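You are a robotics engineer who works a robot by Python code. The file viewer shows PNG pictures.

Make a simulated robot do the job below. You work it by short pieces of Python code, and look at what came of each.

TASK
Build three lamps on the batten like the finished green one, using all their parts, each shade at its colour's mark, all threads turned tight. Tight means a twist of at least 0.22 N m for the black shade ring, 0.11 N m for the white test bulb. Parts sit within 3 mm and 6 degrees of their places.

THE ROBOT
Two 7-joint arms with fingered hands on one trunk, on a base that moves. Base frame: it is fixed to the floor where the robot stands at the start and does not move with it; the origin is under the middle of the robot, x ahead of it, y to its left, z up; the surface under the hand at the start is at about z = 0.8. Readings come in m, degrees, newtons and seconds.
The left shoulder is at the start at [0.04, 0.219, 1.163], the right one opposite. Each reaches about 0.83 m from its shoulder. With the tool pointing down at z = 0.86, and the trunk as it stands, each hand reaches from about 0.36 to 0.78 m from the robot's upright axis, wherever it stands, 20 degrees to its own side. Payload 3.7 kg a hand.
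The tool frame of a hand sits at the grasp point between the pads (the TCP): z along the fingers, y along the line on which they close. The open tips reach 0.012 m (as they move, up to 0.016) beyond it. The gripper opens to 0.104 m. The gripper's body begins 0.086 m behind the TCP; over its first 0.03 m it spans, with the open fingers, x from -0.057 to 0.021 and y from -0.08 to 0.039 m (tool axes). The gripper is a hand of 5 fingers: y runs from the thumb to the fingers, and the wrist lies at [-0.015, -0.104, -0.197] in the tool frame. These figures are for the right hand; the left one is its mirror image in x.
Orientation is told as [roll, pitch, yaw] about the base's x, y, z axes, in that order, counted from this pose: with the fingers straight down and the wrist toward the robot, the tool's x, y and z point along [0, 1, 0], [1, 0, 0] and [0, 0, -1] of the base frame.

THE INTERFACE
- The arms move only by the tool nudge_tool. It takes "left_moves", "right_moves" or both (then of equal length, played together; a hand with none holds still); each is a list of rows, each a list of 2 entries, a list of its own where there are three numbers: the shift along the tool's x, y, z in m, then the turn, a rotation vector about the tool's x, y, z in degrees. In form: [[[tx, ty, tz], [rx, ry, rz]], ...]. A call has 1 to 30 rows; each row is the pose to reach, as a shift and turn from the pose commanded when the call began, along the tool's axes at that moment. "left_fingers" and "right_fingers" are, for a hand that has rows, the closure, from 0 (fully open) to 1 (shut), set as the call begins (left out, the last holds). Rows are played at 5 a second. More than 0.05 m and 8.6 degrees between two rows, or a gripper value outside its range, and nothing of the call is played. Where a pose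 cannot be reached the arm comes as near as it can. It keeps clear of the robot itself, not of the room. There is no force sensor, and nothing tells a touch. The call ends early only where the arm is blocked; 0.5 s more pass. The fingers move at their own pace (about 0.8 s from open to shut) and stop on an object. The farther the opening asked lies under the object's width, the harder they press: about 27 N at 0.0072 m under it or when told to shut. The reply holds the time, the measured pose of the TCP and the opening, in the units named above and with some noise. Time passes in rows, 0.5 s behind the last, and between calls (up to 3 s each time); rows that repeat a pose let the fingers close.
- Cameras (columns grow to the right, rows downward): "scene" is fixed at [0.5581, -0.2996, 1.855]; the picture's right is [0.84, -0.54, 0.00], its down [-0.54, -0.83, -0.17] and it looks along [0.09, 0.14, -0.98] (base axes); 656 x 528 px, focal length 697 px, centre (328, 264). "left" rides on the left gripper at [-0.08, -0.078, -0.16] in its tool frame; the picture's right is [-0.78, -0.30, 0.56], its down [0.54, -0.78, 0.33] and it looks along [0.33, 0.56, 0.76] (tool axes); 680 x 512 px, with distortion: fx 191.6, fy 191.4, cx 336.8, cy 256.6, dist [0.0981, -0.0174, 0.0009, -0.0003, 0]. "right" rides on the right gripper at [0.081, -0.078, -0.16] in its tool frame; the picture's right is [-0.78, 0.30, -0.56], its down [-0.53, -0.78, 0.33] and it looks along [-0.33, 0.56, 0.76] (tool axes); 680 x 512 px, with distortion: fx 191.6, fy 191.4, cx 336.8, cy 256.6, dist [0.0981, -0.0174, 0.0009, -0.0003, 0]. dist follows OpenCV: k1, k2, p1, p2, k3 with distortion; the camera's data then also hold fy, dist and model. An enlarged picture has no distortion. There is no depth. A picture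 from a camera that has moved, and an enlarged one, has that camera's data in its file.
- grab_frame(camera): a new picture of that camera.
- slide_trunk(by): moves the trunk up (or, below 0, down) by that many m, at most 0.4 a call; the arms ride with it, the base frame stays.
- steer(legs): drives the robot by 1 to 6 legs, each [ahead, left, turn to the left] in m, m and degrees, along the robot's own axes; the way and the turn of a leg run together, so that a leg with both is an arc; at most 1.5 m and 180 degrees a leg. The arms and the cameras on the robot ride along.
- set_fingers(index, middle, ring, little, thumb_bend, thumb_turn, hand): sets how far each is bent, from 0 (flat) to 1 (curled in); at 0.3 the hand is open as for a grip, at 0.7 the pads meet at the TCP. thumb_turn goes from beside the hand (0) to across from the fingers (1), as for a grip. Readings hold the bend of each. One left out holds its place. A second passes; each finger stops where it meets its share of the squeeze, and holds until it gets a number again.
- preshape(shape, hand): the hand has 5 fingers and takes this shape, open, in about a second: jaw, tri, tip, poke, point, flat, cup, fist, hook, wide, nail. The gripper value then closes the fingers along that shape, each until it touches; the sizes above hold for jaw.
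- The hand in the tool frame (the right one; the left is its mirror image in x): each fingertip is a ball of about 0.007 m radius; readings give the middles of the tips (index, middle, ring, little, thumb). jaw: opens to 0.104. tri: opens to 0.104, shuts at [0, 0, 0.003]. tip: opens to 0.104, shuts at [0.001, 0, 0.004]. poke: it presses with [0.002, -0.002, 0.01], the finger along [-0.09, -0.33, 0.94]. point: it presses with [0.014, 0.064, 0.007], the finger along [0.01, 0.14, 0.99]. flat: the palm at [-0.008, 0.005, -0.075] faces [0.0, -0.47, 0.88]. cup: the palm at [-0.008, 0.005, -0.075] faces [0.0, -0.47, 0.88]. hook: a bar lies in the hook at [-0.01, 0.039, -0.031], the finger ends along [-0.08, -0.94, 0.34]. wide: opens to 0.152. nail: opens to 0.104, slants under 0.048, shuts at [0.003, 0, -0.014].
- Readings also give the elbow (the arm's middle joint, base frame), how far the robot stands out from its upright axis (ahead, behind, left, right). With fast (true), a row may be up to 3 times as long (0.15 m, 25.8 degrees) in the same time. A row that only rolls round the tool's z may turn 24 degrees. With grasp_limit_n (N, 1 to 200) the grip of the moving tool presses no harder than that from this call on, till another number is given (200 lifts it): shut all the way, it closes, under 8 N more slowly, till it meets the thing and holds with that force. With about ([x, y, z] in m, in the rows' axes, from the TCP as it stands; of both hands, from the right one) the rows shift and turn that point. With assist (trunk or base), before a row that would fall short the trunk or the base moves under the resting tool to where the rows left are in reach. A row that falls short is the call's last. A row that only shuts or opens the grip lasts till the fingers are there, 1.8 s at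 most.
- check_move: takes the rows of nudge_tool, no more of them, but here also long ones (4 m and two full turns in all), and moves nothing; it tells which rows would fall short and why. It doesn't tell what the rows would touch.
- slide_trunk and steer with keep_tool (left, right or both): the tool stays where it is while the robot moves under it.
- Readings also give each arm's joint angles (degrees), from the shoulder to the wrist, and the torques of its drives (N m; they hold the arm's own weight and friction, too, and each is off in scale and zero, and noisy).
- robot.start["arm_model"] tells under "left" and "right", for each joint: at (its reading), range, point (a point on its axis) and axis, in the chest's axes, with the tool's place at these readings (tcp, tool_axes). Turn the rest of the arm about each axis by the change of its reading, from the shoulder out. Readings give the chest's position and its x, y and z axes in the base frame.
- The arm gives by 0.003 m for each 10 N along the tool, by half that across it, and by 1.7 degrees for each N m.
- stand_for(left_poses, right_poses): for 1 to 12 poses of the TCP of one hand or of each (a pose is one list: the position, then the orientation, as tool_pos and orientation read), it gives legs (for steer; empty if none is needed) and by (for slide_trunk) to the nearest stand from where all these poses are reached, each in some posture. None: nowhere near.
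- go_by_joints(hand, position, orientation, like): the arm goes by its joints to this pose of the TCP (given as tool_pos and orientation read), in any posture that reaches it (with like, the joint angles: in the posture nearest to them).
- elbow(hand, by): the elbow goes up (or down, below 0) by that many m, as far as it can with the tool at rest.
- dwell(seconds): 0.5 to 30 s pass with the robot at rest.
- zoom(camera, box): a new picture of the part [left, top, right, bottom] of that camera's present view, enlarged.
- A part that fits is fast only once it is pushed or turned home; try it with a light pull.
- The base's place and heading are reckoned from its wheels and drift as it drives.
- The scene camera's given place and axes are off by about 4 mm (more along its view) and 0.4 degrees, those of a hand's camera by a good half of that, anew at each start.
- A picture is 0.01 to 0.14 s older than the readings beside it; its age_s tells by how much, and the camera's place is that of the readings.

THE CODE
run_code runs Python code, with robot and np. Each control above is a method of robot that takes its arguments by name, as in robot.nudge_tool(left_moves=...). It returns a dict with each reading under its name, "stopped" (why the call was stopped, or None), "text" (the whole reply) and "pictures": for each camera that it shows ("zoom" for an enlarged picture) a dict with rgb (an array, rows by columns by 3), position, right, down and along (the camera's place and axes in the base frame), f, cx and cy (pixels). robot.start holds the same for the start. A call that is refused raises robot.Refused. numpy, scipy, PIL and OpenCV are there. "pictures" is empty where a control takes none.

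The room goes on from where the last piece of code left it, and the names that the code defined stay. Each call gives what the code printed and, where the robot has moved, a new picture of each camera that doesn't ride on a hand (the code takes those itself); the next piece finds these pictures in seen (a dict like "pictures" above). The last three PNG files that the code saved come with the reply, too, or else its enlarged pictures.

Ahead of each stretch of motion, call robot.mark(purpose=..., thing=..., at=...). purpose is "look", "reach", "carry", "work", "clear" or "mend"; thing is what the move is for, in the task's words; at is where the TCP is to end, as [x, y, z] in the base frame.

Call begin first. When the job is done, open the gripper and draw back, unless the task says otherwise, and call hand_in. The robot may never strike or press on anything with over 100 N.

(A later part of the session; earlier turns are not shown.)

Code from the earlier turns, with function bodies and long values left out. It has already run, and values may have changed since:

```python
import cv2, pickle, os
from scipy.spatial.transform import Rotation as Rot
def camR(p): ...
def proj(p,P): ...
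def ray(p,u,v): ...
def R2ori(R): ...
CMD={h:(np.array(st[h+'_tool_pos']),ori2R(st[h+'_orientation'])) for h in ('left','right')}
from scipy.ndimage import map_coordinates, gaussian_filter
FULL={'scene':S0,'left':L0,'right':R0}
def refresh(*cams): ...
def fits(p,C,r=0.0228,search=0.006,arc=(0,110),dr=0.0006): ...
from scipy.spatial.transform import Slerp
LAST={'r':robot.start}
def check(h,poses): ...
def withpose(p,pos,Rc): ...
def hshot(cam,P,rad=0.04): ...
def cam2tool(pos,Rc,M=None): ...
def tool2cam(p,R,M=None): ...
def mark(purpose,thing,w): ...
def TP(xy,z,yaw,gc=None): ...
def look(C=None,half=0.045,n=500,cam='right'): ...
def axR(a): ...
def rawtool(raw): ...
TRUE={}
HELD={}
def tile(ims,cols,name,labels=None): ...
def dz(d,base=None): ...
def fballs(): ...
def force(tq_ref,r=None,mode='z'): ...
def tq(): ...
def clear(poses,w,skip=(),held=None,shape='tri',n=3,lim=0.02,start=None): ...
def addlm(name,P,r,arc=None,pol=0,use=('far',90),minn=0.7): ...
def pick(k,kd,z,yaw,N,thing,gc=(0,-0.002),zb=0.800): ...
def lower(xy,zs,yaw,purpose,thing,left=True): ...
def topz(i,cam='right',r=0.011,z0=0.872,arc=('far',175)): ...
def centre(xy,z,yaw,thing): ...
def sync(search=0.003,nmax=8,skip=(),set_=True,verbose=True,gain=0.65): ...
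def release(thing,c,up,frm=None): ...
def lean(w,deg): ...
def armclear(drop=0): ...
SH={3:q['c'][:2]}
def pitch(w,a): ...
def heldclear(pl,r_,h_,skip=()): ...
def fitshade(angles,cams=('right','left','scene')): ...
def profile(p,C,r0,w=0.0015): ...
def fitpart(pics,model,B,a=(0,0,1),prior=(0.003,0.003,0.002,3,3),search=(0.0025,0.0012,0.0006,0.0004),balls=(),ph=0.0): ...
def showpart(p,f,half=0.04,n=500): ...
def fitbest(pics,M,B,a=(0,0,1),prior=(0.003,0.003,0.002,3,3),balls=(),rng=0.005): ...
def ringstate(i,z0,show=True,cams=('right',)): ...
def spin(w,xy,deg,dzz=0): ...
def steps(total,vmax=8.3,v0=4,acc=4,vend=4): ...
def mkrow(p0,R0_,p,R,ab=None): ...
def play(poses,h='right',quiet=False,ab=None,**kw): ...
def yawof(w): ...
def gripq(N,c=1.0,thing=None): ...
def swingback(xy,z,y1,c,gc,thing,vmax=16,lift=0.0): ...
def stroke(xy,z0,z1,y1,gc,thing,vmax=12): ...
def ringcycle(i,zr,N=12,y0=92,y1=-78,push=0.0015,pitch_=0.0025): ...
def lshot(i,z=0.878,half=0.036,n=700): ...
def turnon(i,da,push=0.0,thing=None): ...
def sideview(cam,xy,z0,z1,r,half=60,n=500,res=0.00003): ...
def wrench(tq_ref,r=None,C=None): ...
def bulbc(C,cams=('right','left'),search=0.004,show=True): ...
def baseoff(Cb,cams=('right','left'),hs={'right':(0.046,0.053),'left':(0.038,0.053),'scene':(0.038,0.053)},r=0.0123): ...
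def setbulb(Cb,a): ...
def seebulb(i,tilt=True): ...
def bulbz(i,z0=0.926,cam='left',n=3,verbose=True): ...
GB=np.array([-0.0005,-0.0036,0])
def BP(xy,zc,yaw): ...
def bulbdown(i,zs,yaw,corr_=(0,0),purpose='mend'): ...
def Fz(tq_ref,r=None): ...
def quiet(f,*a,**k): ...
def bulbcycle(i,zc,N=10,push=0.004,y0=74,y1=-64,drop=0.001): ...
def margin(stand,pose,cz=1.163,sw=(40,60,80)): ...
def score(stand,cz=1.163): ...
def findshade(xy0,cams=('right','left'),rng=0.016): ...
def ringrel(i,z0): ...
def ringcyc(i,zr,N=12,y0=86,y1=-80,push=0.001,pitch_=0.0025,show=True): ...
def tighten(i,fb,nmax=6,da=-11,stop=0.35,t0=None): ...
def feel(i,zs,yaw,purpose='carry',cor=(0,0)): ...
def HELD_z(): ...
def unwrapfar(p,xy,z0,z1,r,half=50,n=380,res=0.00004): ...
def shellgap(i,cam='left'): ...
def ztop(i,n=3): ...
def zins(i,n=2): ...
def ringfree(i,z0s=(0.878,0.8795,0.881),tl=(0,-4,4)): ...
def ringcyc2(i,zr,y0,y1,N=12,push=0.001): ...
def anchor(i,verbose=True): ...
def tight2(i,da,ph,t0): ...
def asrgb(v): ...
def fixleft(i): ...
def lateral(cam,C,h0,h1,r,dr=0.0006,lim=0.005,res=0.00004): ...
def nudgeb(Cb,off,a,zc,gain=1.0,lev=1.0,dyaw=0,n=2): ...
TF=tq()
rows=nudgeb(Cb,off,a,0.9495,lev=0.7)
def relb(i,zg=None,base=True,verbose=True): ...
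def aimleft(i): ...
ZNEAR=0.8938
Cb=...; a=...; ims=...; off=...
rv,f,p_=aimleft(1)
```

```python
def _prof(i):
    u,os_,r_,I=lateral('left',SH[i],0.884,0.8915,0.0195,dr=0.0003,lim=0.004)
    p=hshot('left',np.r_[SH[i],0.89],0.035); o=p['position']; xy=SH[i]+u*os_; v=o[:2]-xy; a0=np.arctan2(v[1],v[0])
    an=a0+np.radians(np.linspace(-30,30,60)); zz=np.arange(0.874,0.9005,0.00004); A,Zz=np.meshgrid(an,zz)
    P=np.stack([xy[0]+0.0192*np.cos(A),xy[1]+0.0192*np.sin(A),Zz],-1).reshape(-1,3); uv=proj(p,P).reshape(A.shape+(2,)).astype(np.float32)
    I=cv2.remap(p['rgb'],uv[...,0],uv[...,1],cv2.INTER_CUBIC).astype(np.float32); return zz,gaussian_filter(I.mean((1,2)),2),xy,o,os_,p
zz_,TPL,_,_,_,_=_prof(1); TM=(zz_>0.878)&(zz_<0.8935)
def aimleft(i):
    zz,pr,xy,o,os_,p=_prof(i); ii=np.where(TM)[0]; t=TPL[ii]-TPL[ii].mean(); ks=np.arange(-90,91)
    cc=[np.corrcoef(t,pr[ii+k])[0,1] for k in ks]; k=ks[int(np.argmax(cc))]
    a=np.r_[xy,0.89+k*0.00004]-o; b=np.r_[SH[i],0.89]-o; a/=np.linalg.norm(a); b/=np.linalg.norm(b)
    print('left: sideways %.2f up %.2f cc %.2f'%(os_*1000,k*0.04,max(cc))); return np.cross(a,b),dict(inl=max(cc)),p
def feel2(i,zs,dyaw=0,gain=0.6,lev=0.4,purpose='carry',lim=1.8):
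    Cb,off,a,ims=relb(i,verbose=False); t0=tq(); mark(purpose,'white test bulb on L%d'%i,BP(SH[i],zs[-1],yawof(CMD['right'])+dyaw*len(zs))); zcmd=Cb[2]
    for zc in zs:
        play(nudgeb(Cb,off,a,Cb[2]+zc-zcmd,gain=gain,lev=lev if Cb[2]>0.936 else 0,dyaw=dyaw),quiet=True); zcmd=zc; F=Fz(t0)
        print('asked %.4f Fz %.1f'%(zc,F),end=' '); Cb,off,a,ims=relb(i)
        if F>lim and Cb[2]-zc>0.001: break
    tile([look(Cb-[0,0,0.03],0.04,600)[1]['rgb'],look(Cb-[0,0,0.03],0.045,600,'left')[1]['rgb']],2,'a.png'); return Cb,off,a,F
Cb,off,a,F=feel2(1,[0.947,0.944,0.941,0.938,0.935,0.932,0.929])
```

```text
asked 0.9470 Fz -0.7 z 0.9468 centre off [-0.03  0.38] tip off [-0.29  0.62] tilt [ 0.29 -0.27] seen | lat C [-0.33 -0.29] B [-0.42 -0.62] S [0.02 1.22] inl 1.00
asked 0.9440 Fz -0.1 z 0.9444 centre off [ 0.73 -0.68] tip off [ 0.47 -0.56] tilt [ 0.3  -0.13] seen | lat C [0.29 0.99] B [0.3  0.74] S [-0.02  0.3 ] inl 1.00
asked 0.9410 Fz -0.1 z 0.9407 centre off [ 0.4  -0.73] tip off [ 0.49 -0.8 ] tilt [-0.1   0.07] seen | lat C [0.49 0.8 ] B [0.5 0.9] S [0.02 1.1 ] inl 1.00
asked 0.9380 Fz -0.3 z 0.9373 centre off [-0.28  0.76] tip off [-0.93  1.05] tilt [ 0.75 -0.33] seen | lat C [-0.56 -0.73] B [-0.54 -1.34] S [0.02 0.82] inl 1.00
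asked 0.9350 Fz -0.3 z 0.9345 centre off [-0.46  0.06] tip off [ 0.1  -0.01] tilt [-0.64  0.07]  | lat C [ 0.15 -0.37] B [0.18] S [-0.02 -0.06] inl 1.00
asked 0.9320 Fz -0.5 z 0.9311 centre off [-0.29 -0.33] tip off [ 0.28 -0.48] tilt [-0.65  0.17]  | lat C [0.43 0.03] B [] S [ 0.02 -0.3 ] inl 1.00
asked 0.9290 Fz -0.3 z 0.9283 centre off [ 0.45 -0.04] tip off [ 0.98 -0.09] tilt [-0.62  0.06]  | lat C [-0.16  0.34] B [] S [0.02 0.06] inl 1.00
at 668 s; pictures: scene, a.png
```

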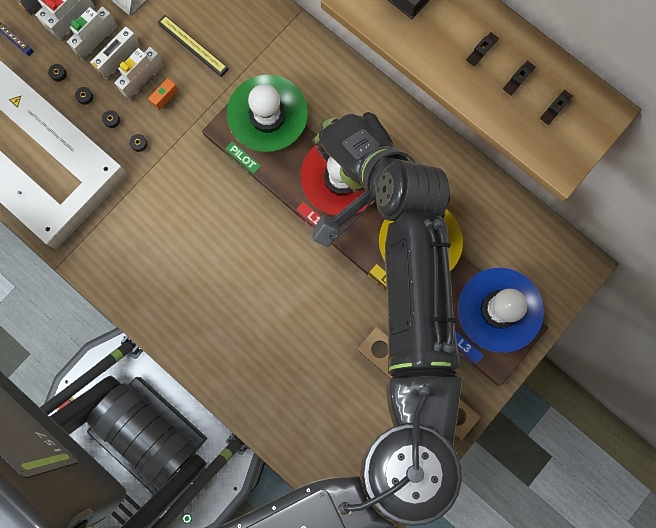

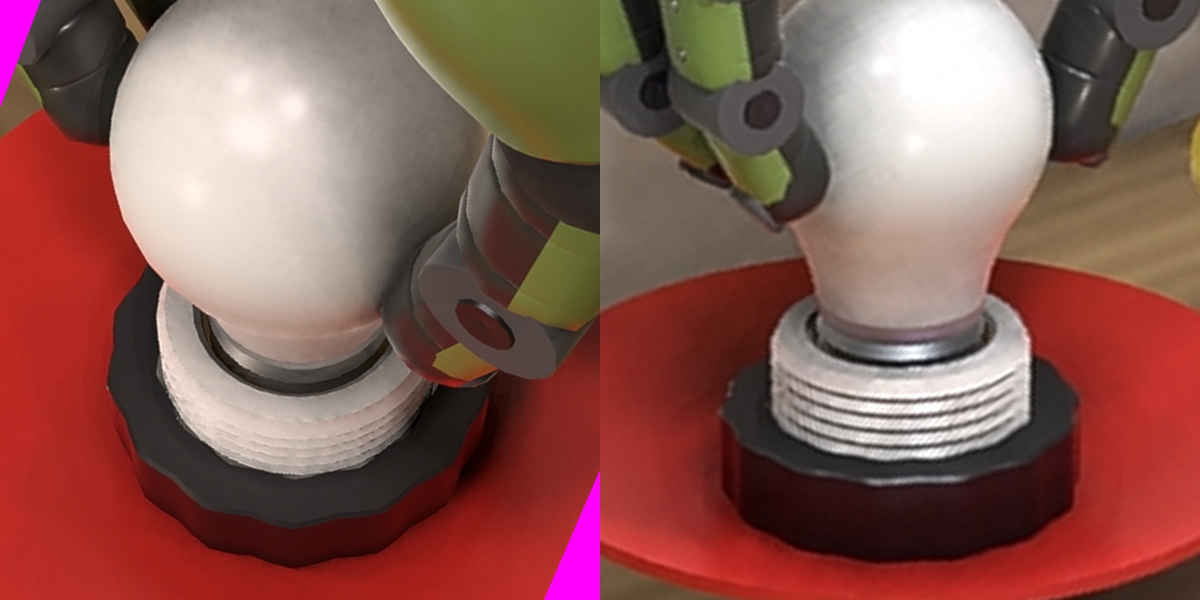

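```python
TF=tq(); thing='insert under the white test bulb on L1'
mark('work',thing,dz(-0.02,CMD['right'])); rows=nudgeb(Cb,off,a,0.9225,gain=0.6,lev=0); play(rows,fingers=1.0,grasp_limit_n=20,quiet=True)
print(force(TF)); Cb,off,a,ims=relb(1,base=False); p,R=TRUE['p']; print('in tool',np.round(R.T@(Cb-p)*1000,1),LAST['r']['right_fingertips'])
for k in range(2):
    b=CMD['right']; play([dz(-0.002,b),dz(-0.004,b)],quiet=True); print(force(TF)); Cb,off,a,ims=relb(1,base=False); p,R=TRUE['p']; print('in tool',np.round(R.T@(Cb-p)*1000,1))
tile([look(Cb-[0,0,0.02],0.04,600)[1]['rgb'],look(Cb-[0,0,0.02],0.045,600,'left')[1]['rgb']],2,'a.png')
```

```text
Fz 1.3 | F(robot axes) [-0.1 -0.3  1.5]
z 0.9239 centre off [-0.21  0.17] tip off [0.37 0.1 ] tilt [-0.67  0.08]  | lat C [-0.06 -0.27] B [] S [ 0.02 -0.26] inl 1.00
in tool [-2.1 -2.8  0.6] [[0.0076, 0.0221, 0.0033], [-0.0096, 0.0243, 0.0048], [-0.0256, -0.0044, -0.0664], [-0.0368, -0.005, -0.0696], [-0.0003, -0.0264, 0.0037]]
Fz 5.9 | F(robot axes) [ 0.  -0.4  6.1]
z 0.9235 centre off [-0.6   0.28] tip off [0.15 0.24] tilt [-0.86  0.04]  | lat C [ 0.01 -0.63] B [] S [-0.02  1.74] inl 1.00
in tool [-0.8 -1.5  1.1]
Fz 9.8 | F(robot axes) [-1.5 -2.9 12. ]
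z 0.9234 centre off [-0.19  0.82] tip off [0.66 0.84] tilt [-0.98 -0.02]  | lat C [-0.66 -0.72] B [] S [0.02 0.58] inl 1.00
in tool [-1.9 -1.9  0.6]
at 670 s; pictures: scene, a.png
```

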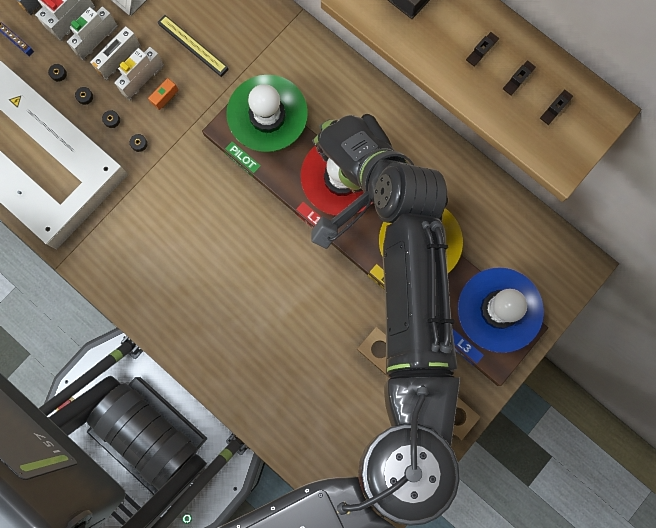

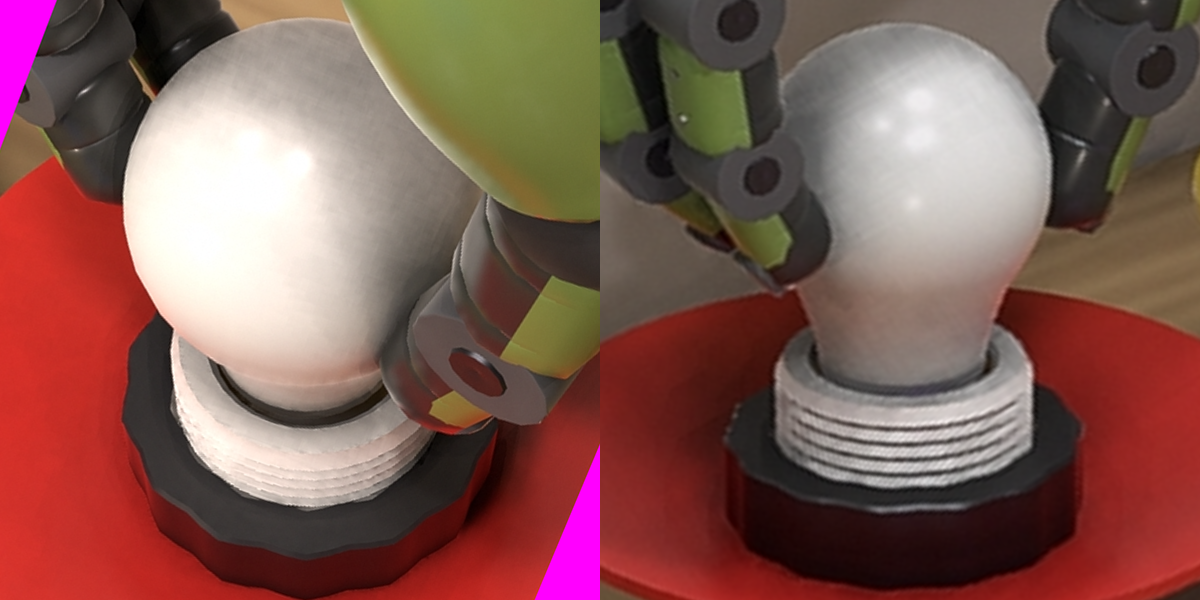

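```python
for k in range(2):
    b=CMD['right']; play([dz(-0.0025,b),dz(-0.005,b)],quiet=True); print(force(TF)); Cb,off,a,ims=relb(1,base=False); p,R=TRUE['p']; print('in tool',np.round(R.T@(Cb-p)*1000,1))
tile([look(Cb-[0,0,0.02],0.04,600)[1]['rgb'],look(Cb-[0,0,0.02],0.045,600,'left')[1]['rgb']],2,'a.png')
```

```text
Fz 14.5 | F(robot axes) [-2.  -2.7 16.7]
z 0.9234 centre off [0.18 0.93] tip off [1.02 1.09] tilt [-0.97 -0.18]  | lat C [-0.92 -0.54] B [] S [ 0.02 -0.98] inl 1.00
in tool [-2.8 -3.4 -0.3]
Fz -0.5 | F(robot axes) [-0.8 -1.   0.4]
z 0.9093 centre off [-6.01 -0.31] tip off [-5.4  -0.52] tilt [-0.7   0.24]  | lat C [ 2.9  -4.05] B [] S [0.02 0.7 ] inl 0.99
in tool [ 4.8 -2.9 -3.4]
at 672 s; pictures: scene, a.png
```

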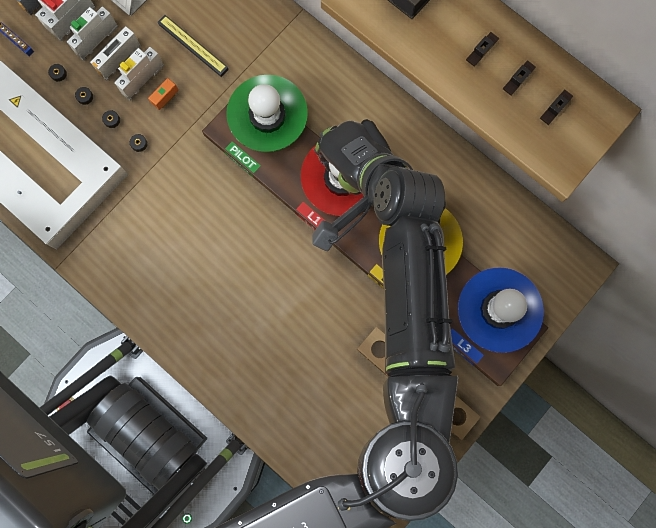

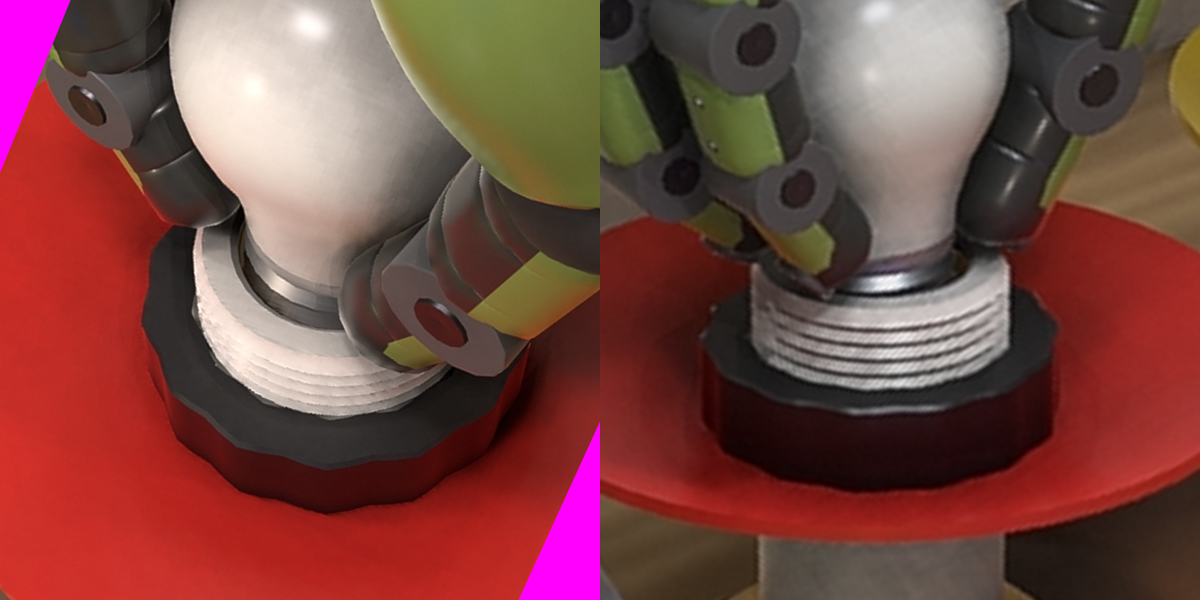

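```python
import linecache
ks=sorted([k for k in linecache.cache if k.startswith('code') and k[4:].isdigit()],key=lambda k:int(k[4:]))
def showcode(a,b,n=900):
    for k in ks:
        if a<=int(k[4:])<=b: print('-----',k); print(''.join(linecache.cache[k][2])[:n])
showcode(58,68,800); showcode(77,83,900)
```

```text
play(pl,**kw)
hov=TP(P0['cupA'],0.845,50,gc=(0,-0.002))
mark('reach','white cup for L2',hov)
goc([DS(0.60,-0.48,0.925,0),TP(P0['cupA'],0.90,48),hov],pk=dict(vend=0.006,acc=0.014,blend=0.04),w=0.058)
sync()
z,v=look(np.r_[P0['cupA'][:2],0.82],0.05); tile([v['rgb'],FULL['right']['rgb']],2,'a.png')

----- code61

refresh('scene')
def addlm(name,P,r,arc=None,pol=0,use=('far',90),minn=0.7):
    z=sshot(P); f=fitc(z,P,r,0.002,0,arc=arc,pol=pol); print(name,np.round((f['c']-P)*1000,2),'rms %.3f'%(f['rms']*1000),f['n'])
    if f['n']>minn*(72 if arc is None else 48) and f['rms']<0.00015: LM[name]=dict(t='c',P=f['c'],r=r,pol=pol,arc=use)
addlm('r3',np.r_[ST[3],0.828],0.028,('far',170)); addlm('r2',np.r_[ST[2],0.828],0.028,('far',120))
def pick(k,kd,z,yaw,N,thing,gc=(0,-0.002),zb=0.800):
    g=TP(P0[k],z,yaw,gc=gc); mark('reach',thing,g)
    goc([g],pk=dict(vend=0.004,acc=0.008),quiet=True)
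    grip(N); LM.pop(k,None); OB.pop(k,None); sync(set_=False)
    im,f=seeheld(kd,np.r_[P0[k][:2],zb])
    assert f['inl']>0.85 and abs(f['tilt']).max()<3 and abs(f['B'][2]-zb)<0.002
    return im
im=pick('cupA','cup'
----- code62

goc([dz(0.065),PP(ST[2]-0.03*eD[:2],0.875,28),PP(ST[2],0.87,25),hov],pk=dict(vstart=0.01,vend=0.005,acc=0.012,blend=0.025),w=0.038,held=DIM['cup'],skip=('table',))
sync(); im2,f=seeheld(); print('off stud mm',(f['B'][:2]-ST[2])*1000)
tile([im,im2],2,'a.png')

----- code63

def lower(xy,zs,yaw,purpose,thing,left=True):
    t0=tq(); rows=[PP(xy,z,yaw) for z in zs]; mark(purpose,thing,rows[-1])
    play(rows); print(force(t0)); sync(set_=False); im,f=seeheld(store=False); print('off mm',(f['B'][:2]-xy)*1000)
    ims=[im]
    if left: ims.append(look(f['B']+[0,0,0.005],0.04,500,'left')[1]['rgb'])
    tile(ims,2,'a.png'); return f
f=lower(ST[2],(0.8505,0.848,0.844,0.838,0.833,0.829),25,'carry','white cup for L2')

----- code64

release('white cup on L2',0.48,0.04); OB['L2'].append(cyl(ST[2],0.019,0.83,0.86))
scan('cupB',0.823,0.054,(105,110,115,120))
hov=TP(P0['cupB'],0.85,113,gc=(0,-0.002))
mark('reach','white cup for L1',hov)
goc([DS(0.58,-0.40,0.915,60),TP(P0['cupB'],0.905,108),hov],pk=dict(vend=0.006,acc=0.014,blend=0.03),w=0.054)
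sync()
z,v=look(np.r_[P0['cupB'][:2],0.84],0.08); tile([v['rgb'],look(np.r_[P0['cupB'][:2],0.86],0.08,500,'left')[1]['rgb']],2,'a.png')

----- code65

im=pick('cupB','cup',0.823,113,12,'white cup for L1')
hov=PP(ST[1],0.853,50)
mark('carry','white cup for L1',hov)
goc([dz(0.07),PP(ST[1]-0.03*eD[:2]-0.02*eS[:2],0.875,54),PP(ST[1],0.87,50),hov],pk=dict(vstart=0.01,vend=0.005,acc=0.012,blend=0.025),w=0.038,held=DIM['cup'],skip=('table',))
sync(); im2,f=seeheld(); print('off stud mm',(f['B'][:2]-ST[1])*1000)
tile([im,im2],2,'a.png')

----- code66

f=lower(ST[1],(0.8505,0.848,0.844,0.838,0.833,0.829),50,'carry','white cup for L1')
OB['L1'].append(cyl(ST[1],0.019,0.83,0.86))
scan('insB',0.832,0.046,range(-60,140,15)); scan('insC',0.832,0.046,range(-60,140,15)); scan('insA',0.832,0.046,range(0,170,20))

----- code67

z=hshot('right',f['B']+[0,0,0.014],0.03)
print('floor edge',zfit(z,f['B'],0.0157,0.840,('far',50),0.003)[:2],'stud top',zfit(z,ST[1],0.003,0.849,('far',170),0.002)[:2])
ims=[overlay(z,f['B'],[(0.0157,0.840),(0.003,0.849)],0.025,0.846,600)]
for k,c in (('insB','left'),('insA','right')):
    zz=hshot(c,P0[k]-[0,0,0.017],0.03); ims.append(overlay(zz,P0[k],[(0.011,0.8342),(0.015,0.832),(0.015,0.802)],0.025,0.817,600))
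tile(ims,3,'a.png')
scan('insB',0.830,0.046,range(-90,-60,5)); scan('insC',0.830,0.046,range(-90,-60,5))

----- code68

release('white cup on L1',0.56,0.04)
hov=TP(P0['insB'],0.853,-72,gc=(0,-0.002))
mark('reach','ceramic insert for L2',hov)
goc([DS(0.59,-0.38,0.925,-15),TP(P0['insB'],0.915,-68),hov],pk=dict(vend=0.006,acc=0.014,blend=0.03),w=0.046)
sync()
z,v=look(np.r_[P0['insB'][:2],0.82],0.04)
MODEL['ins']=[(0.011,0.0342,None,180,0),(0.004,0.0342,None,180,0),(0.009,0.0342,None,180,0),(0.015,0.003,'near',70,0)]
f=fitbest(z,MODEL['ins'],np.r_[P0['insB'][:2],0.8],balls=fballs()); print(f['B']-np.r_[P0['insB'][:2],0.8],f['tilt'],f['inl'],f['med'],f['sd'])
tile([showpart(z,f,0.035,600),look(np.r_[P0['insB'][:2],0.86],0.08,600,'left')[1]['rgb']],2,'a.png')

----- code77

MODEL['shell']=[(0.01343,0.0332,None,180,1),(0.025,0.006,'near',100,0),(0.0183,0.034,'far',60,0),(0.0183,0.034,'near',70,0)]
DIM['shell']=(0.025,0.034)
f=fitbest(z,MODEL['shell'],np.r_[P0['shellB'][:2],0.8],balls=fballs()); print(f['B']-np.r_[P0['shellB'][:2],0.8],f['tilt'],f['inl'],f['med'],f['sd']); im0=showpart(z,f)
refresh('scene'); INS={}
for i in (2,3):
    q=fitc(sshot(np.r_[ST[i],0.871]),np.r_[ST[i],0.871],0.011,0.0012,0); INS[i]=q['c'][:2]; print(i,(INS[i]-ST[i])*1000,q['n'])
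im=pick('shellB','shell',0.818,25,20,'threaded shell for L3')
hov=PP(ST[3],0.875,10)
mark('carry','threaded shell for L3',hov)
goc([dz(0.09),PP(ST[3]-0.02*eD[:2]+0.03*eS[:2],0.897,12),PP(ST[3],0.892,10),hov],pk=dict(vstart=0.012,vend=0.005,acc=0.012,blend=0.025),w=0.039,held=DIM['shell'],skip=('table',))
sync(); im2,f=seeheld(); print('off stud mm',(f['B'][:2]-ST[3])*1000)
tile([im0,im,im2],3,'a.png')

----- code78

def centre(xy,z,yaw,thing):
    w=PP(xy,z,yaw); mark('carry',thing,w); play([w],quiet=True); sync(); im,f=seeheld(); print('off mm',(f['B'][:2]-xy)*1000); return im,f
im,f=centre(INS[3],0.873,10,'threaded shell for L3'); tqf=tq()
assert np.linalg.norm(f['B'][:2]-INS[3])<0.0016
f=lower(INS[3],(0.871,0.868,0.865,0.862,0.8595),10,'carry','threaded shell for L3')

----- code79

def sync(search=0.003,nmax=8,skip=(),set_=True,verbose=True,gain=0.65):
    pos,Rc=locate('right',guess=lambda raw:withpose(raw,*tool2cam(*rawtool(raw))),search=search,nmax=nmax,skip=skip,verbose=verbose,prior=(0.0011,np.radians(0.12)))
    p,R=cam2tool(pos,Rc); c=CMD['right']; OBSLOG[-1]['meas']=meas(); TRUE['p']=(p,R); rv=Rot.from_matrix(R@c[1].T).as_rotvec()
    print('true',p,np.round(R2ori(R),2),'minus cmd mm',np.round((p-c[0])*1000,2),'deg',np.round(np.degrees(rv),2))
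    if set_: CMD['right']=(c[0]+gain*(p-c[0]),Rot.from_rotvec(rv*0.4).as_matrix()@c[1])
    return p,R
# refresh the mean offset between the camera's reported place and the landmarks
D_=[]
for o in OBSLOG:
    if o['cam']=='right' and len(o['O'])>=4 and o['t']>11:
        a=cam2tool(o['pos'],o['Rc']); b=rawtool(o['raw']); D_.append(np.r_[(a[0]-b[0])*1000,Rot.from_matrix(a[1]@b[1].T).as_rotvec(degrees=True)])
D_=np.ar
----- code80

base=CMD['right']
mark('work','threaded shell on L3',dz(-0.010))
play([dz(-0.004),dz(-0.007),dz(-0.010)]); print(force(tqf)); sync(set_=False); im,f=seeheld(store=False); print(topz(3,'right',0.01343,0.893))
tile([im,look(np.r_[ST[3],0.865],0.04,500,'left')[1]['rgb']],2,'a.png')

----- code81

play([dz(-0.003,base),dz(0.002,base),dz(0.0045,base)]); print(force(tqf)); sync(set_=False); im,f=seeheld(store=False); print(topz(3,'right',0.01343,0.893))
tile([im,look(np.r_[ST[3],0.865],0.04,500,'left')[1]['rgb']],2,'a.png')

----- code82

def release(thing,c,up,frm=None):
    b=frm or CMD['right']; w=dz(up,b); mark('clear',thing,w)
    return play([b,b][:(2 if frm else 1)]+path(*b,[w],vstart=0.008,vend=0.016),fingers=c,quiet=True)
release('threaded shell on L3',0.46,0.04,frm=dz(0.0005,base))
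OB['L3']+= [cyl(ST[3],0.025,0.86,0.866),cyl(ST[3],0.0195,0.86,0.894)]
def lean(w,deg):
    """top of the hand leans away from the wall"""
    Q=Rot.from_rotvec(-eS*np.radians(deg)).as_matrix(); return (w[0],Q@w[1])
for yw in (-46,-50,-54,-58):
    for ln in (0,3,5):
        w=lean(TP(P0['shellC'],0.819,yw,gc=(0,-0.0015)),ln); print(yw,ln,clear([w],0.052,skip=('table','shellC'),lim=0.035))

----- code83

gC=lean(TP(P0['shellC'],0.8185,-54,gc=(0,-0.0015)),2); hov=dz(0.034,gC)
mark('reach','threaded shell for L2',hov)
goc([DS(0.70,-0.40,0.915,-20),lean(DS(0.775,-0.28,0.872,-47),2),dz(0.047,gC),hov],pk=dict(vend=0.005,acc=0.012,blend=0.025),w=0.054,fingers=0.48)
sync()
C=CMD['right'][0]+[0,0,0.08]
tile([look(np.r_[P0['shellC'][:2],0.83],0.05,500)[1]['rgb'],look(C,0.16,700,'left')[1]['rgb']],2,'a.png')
at 672 s; pictures: none, as the robot has not moved
```

```python
thing='white test bulb on L1'; b=CMD['right']; g=TP(SH[1],0.9240+0.004,74,gc=GB); print(b[0],g[0],R2ori(b[1]))
sl=Slerp([0,1],Rot.from_matrix(np.array([b[1],g[1]])))
rows=[dz(0.0008,b),dz(0.002,b)]+[(b[0]+(g[0]-b[0])*t,sl(t).as_matrix()) for t in (0.3,0.7,1.0)]
mark('mend',thing,g); play(rows,fingers=0.40)
HELD['C']=np.array([GB[0],GB[1],0.004]); sync(set_=False)
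SNEAR=[(0.01343,0.0332,'near',80,0),(0.0183,0.034,'near',100,0)]
def shellR(i):
    z=hshot('right',np.r_[SH[i],0.89],0.035); f=fitbest([z],SNEAR,np.r_[SH[i],0.860],prior=(0.003,0.003,0.0001,0.03,0.03),rng=0.003,balls=fballs()); return f,z
f,z=shellR(1); print((f['B'][:2]-SH[1])*1000,f['inl'],f['n'])
Cb,off,a,ims=relb(1,base=False); p,R=TRUE['p']; print('in tool',np.round(R.T@(Cb-p)*1000,1))
tile([showpart(z,f,0.04,600),look(Cb-[0,0,0.02],0.045,600,'left')[1]['rgb']],2,'a.png')
```

```text
[ 0.7338 -0.0561  0.906 ] [ 0.736  -0.0552  0.928 ] [-1.2277 -4.1229 89.904 ]
t=675.1 right pos [ 0.7366 -0.0568  0.9288] ori [-0.2 -0.  89.6] err mm [ 0.6 -1.6  0.8] deg [-0.   -0.2  -0.39] open 0.0621 q [89.6, 25.0, -96.8, 66.3, 115.9, -53.3, -41.4] chest z 1.1631 
locate right pbulb:0.1 lab1:0.1 labP:0.1 shift [-0.2  0.1  0. ] [-0.01 -0.02  0.01] sd 0.46
true [ 0.7365 -0.0563  0.927 ] [ 0.03  0.12 89.79] minus cmd mm [ 0.47 -1.1  -1.  ] deg [-0.12  0.03 -0.2 ]
[-0.4439  0.0011] 0.8243243243243243 74
z 0.9254 centre off [5.14 2.04] tip off [ 4.77 -1.84] tilt [0.43 4.45]  | lat C [-4.08  2.  ] B [] S [-0.02 -0.14] inl 1.00
in tool [-5.  -0.6  1.8]
at 675 s; pictures: scene, a.png
```

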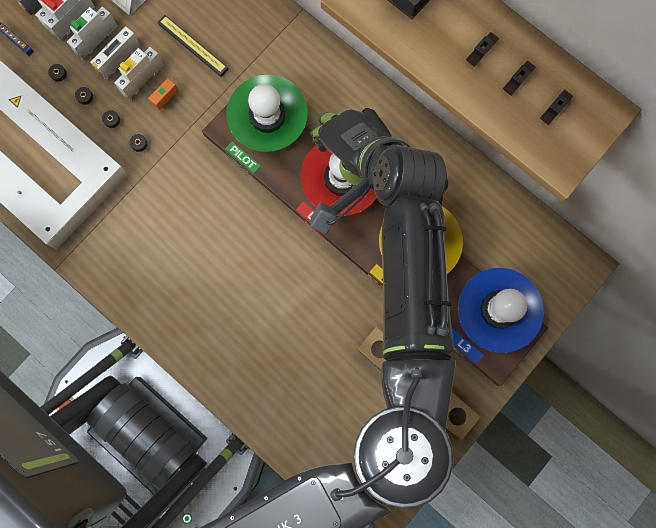

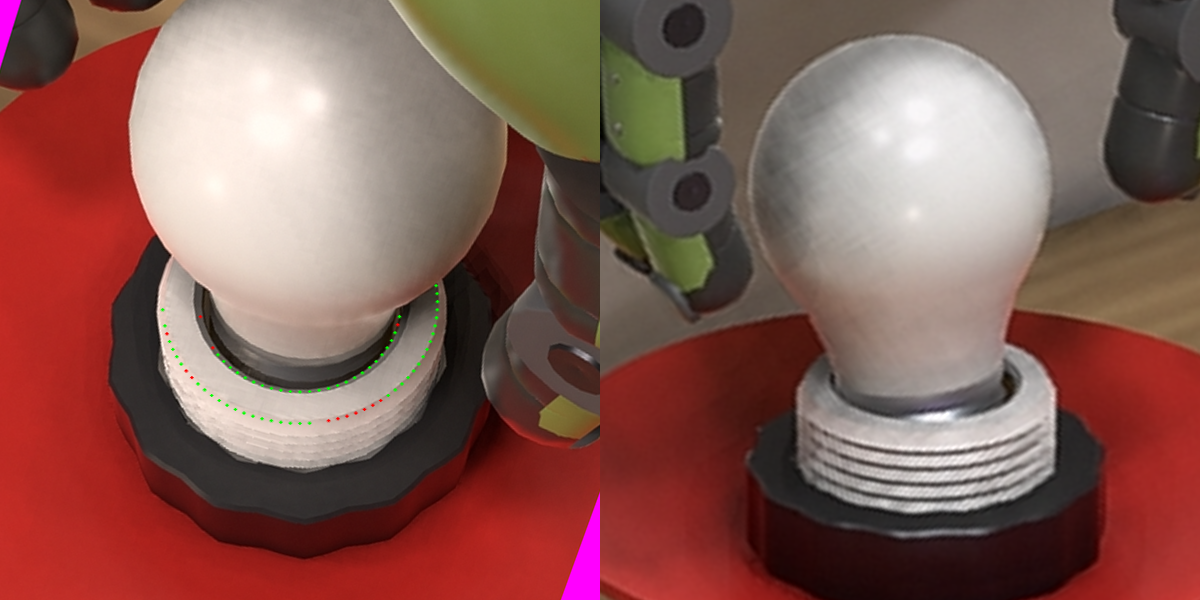

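```python
def relb(i,base=True,verbose=True):
    refresh('right'); raw=FULL['right']; FULL['right']=withpose(raw,*tool2cam(*rawtool(raw))); TRUE['p']=cam2tool(FULL['right']['position'],camR(FULL['right']))
    rv,f,z=quiet(aimleft,i); g=FULL['left']; FULL['left']=withpose(g,g['position'],(Rot.from_rotvec(rv).as_matrix()@camR(g).T).T)
    p,R=TRUE['p']; C0=p+R@HELD['C']; U=[];S=[];Cc=[];Bs=[];Hs=[];ims=[]; zc=None
    for c in ('left','right'):
        G=np.r_[SH[i],C0[2]] if c=='left' else C0
        zz=hshot(c,G,0.05); fs_=fits(zz,G,0.0224,search=0.005,dr=0); o,d=ray(fs_['pic'],*fs_['uvc'])
        if c=='left':
            u,os_,r_,I=lateral(c,SH[i],0.884,0.8915,0.0195,dr=0.0003,lim=0.004); t=(SH[i]-o[:2])@d[:2]/(d[:2]@d[:2]); P=o+t*d; zc=P[2]
        else:
            fr_,zr_=shellR(i); v=SH[i]-o[:2]; v/=np.linalg.norm(v); u=np.array([v[1],-v[0]]); os_=(fr_['B'][:2]-SH[i])@u; P=o+d*(zc-o[2])/d[2]
        U.append(u); S.append(os_); Cc.append((P[:2]-SH[i])@u-os_)
        h0,h1=(max(zc-0.050,0.8965),zc-0.034) if c=='left' else (max(zc-0.051,0.890),zc-0.044)
        if base and h1-h0>0.002:
            u,ob_,r_,I=lateral(c,SH[i],h0,h1,0.0124,dr=0.0004,lim=0.005); Bs.append(ob_-os_); Hs.append(zc-(h0+h1)/2); ims.append(cv2.resize(I,(700,300)))
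    U=np.array(U); off=np.linalg.solve(U,np.array(Cc)); a=R@HELD['a']; s=''
    if len(Bs)==2:
        sl=np.linalg.solve(U,(np.array(Cc)-np.array(Bs))/np.array(Hs)); a=np.r_[sl,1]; a/=np.linalg.norm(a); s='seen'
    if verbose: print('z %.4f centre off'%zc,np.round(off*1000,2),'tip off',np.round((off-0.05*a[:2])*1000,2),'tilt',np.round(np.degrees(a[:2]),2),s,'| lat C',np.round(np.array(Cc)*1000,2),'B',np.round(np.array(Bs)*1000,2),'S',np.round(np.array(S)*1000,2),'inl %.2f %.2f cond %.1f'%(f['inl'],fr_['inl'],np.linalg.cond(U)))
    return np.r_[SH[i]+off,zc],off,a,ims
b=CMD['right']; w=(b[0]+[0.0022,0.0012,-0.0003],b[1]); mark('mend',thing,dz(0.031,b))
play([w,w],fingers=1.0,grasp_limit_n=10,quiet=True); print(LAST['r']['right_fingertips'])
HELD['a']=np.array([0,0,-1.]); Cb,off,a,ims=relb(1,base=False); p,R=TRUE['p']; print('in tool',np.round(R.T@(Cb-p)*1000,1))
```

```text
[[0.0087, 0.0261, 0.0044], [-0.0086, 0.0257, 0.0035], [-0.0245, -0.0071, -0.0554], [-0.0358, -0.008, -0.0622], [0.0001, -0.0292, 0.0027]]
z 0.9253 centre off [5.04 2.3 ] tip off [5.1  2.27] tilt [-0.07  0.03]  | lat C [-4.26  1.77] B [] S [-0.02  0.7 ] inl 1.00 0.89 cond 1.5
in tool [-1.4 -3.3  1. ]
at 676 s; pictures: scene, 3220_zoom.png, 3221_zoom.png, 3222_zoom.png
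```

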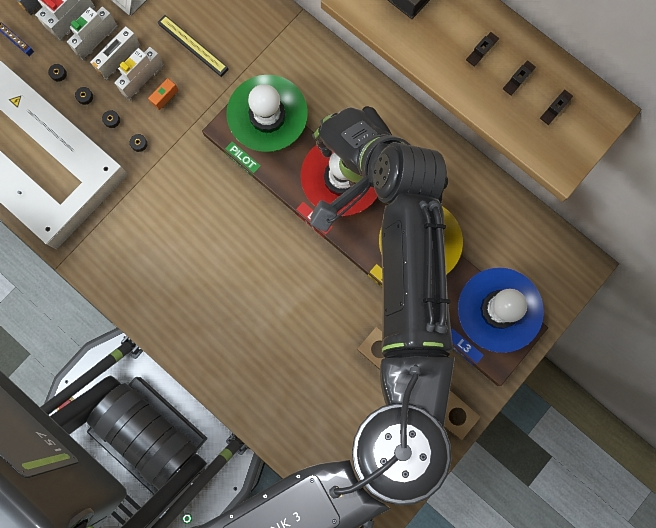

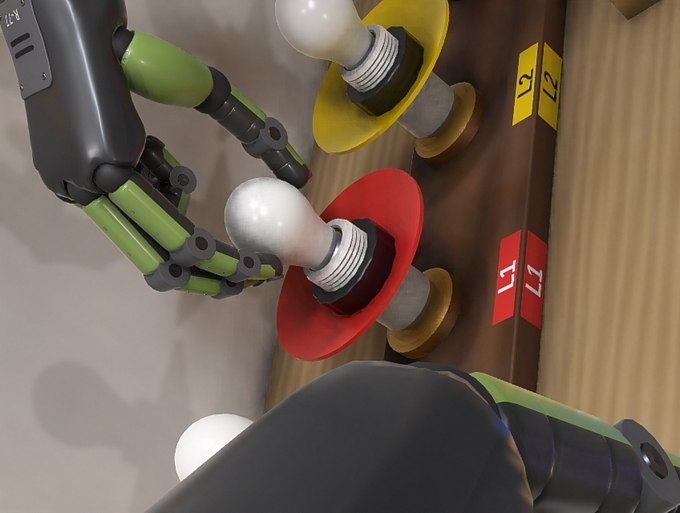

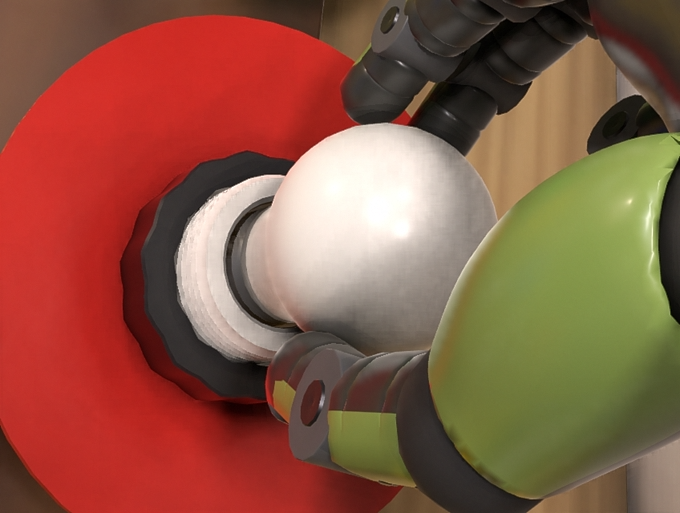

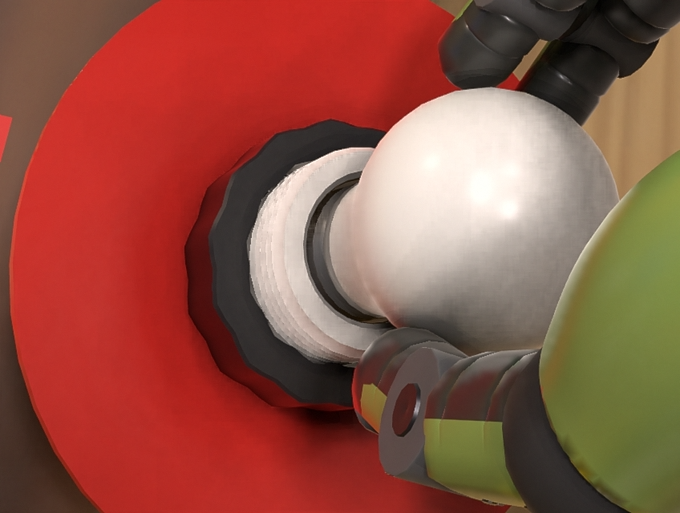

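```python
b=CMD['right']; w=(b[0]+np.r_[-off*1.05,0],b[1]); mark('mend',thing,dz(0.031,w))
play([b,((b[0]+w[0])/2,b[1]),w],fingers=1.0,grasp_limit_n=2,quiet=True)
Cb,off,a,ims=relb(1,base=False); p,R=TRUE['p']; print('in tool',np.round(R.T@(Cb-p)*1000,1))
tile([look(Cb-[0,0,0.02],0.04,600)[1]['rgb'],look(Cb-[0,0,0.02],0.045,600,'left')[1]['rgb']],2,'a.png')
```

```text
z 0.9248 centre off [ 0.71 -0.64] tip off [ 0.76 -0.7 ] tilt [-0.06  0.06]  | lat C [0.27 0.95] B [] S [0.02 0.22] inl 1.00 0.88 cond 1.5
in tool [-2.9 -3.   0.7]
at 677 s; pictures: scene, a.png
```

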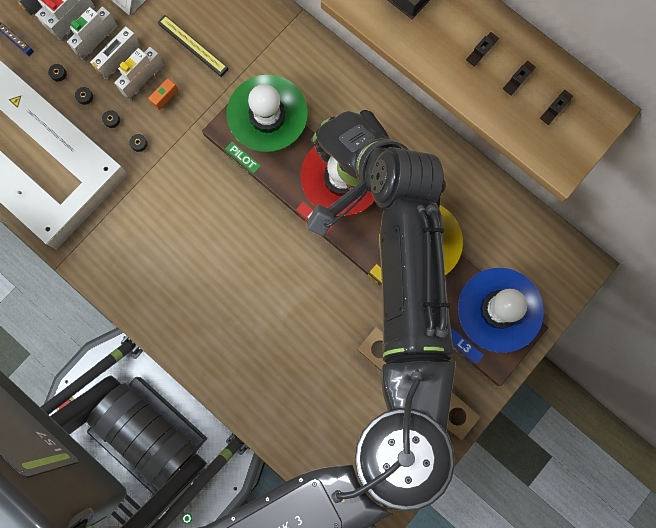

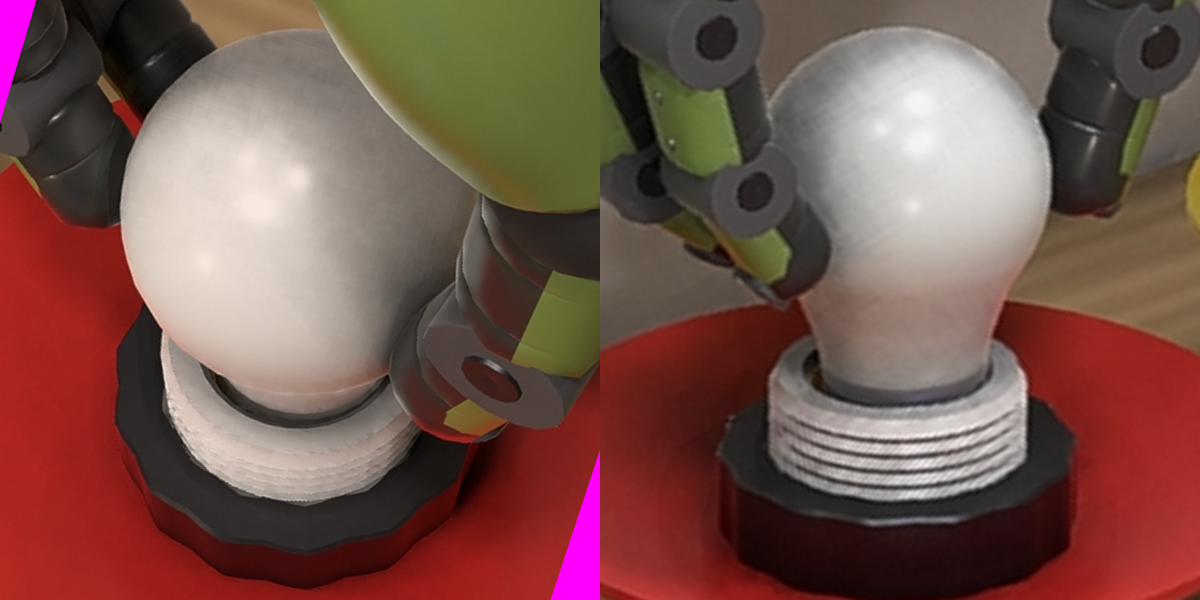

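```python
b=CMD['right']; rows=[b,dz(0.004,b),dz(0.013,b),dz(0.024,b),dz(0.031,b)]; mark('mend',thing,rows[-1]); play(rows,fingers=1.0,grasp_limit_n=10,quiet=True)
HELD['C']=np.array([-0.002,-0.003,0.001]); Cb,off,a,ims=relb(1); setbulb(Cb,a); tile(ims,1,'b.png')
tile([look(Cb-[0,0,0.04],0.04,600)[1]['rgb'],look(Cb-[0,0,0.04],0.045,600,'left')[1]['rgb']],2,'a.png')
```

```text
z 0.9559 centre off [0.32 0.37] tip off [-0.81 -1.21] tilt [1.29 1.81] seen | lat C [-0.47 -0.06] B [1.14 0.34] S [0.02 0.94] inl 1.00 0.95 cond 1.5
centre in tool mm [-3.01 -2.    0.95] axis in tool [-1.37  1.73]
at 678 s; pictures: scene, b.png, a.png
```

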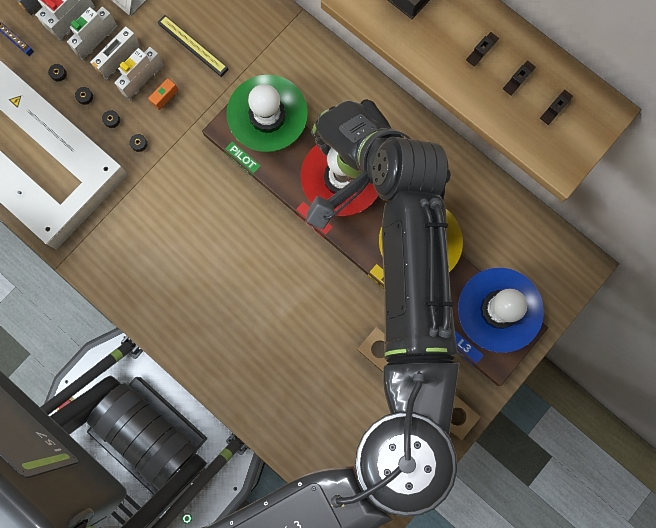

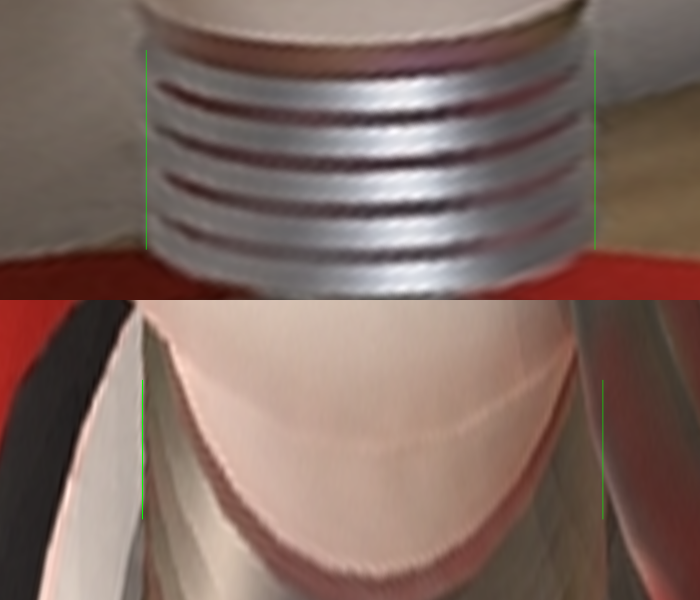

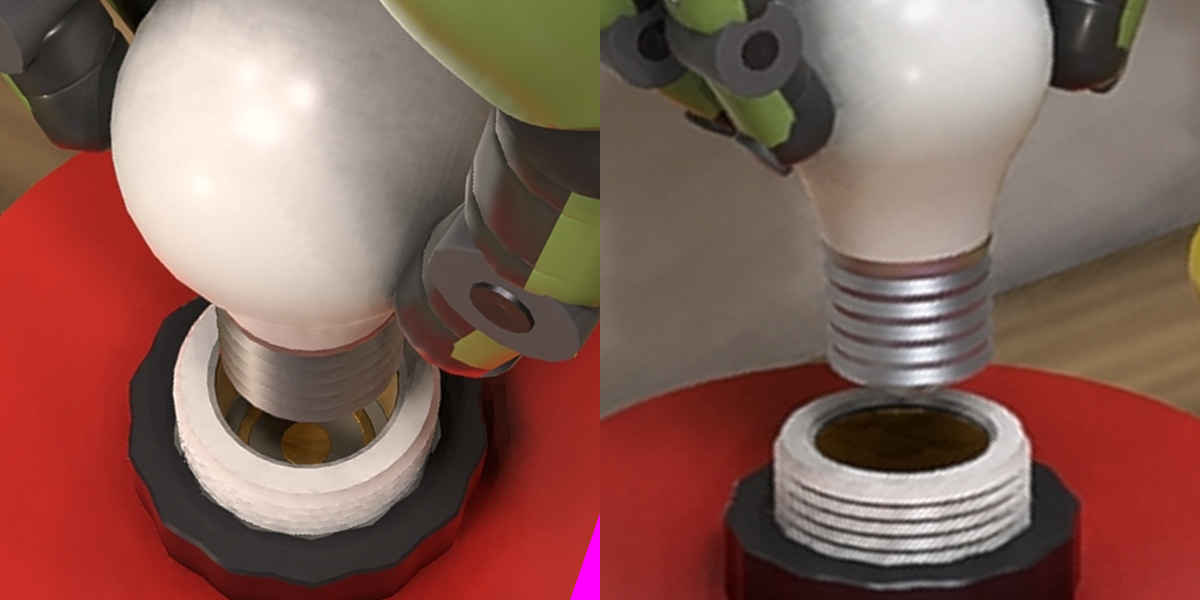

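```python
def relb(i,base=True,verbose=True):
    refresh('right'); raw=FULL['right']; FULL['right']=withpose(raw,*tool2cam(*rawtool(raw))); TRUE['p']=cam2tool(FULL['right']['position'],camR(FULL['right']))
    rv,f,z=quiet(aimleft,i); g=FULL['left']; FULL['left']=withpose(g,g['position'],(Rot.from_rotvec(rv).as_matrix()@camR(g).T).T)
    p,R=TRUE['p']; C0=p+R@HELD['C']; U=[];S=[];Cc=[];Bs=[];Hs=[];ims=[]; zc=None
    for c in ('left','right'):
        G=np.r_[SH[i],C0[2]] if c=='left' else C0
        zz=hshot(c,G,0.05); fs_=fits(zz,G,0.0224,search=0.005,dr=0); o,d=ray(fs_['pic'],*fs_['uvc'])
        if c=='left':
            u,os_,r_,I=lateral(c,SH[i],0.884,0.8915,0.0195,dr=0.0003,lim=0.004); t=(SH[i]-o[:2])@d[:2]/(d[:2]@d[:2]); P=o+t*d; zc=P[2]; vl_=d[:2]/np.linalg.norm(d[:2]); tl_=-d[2]/np.linalg.norm(d[:2])
        else:
            fr_,zr_=shellR(i); v=SH[i]-o[:2]; v/=np.linalg.norm(v); u=np.array([v[1],-v[0]]); os_=(fr_['B'][:2]-SH[i])@u; P=o+d*(zc-o[2])/d[2]; al=(P[:2]-fr_['B'][:2])@v
        U.append(u); S.append(os_); Cc.append((P[:2]-SH[i])@u-os_)
        h0,h1=(max(zc-0.050,0.8965),zc-0.034) if c=='left' else (max(zc-0.051,0.890),zc-0.044)
        if base and h1-h0>0.002:
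            u,ob_,r_,I=lateral(c,SH[i],h0,h1,0.0124,dr=0.0004,lim=0.005); Bs.append(ob_-os_); Hs.append(zc-(h0+h1)/2); ims.append(cv2.resize(I,(700,300)))
    U=np.array(U); wv=0.4; off=np.linalg.lstsq(np.vstack([U,wv*v]),np.r_[Cc,wv*al],rcond=None)[0]; a=R@HELD['a']; s=''; zc-=tl_*(off@vl_)
    if len(Bs)==2 and np.linalg.cond(U)<2.5:
        sl=np.linalg.solve(U,(np.array(Cc)-np.array(Bs))/np.array(Hs)); a=np.r_[sl,1]; a/=np.linalg.norm(a); s='seen'
    if verbose: print('z %.4f centre off'%zc,np.round(off*1000,2),'tip off',np.round((off-0.05*a[:2])*1000,2),'tilt',np.round(np.degrees(a[:2]),1),s,'| C',np.round(np.array(Cc)*1000,2),'B',np.round(np.array(Bs)*1000,2),'along %.2f vs %.2f'%(al*1000,off@v*1000),'inl %.2f %.2f'%(f['inl'],fr_['inl']))
    return np.r_[SH[i]+off,zc],off,a,ims
Cb,off,a,ims=relb(1)
rows=nudgeb(Cb,off,a,0.9515,lev=0.9); mark('mend',thing,BP(SH[1],0.936,-46)); play(rows,quiet=True)
Cb,off,a,ims=relb(1); setbulb(Cb,a)
b=CMD['right']; rows=[spin(b,SH[1],-a_,-0.015*a_/120) for a_ in np.arange(8,121,8)]; print(check('right',rows),clear(rows,0.045,skip=('L1','table'),lim=0.04)); tile(ims,1,'b.png')
```

```text
z 0.9559 centre off [0.29 0.31] tip off [-0.88 -1.26] tilt [1.3 1.8] seen | C [-0.44 -0.03] B [1.18 0.34] along 0.21 vs 0.42 inl 1.00 0.92
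z 0.9515 centre off [-0.28 -0.08] tip off [-0.3  -0.13] tilt [0.  0.1] seen | C [ 0.17 -0.12] B [ 0.22 -0.1 ] along -0.35 vs -0.26 inl 1.00 0.82
centre in tool mm [-2.88 -4.32  0.38] axis in tool [-1.09  1.59]
every row is in reach {}
at 679 s; pictures: scene, b.png
```

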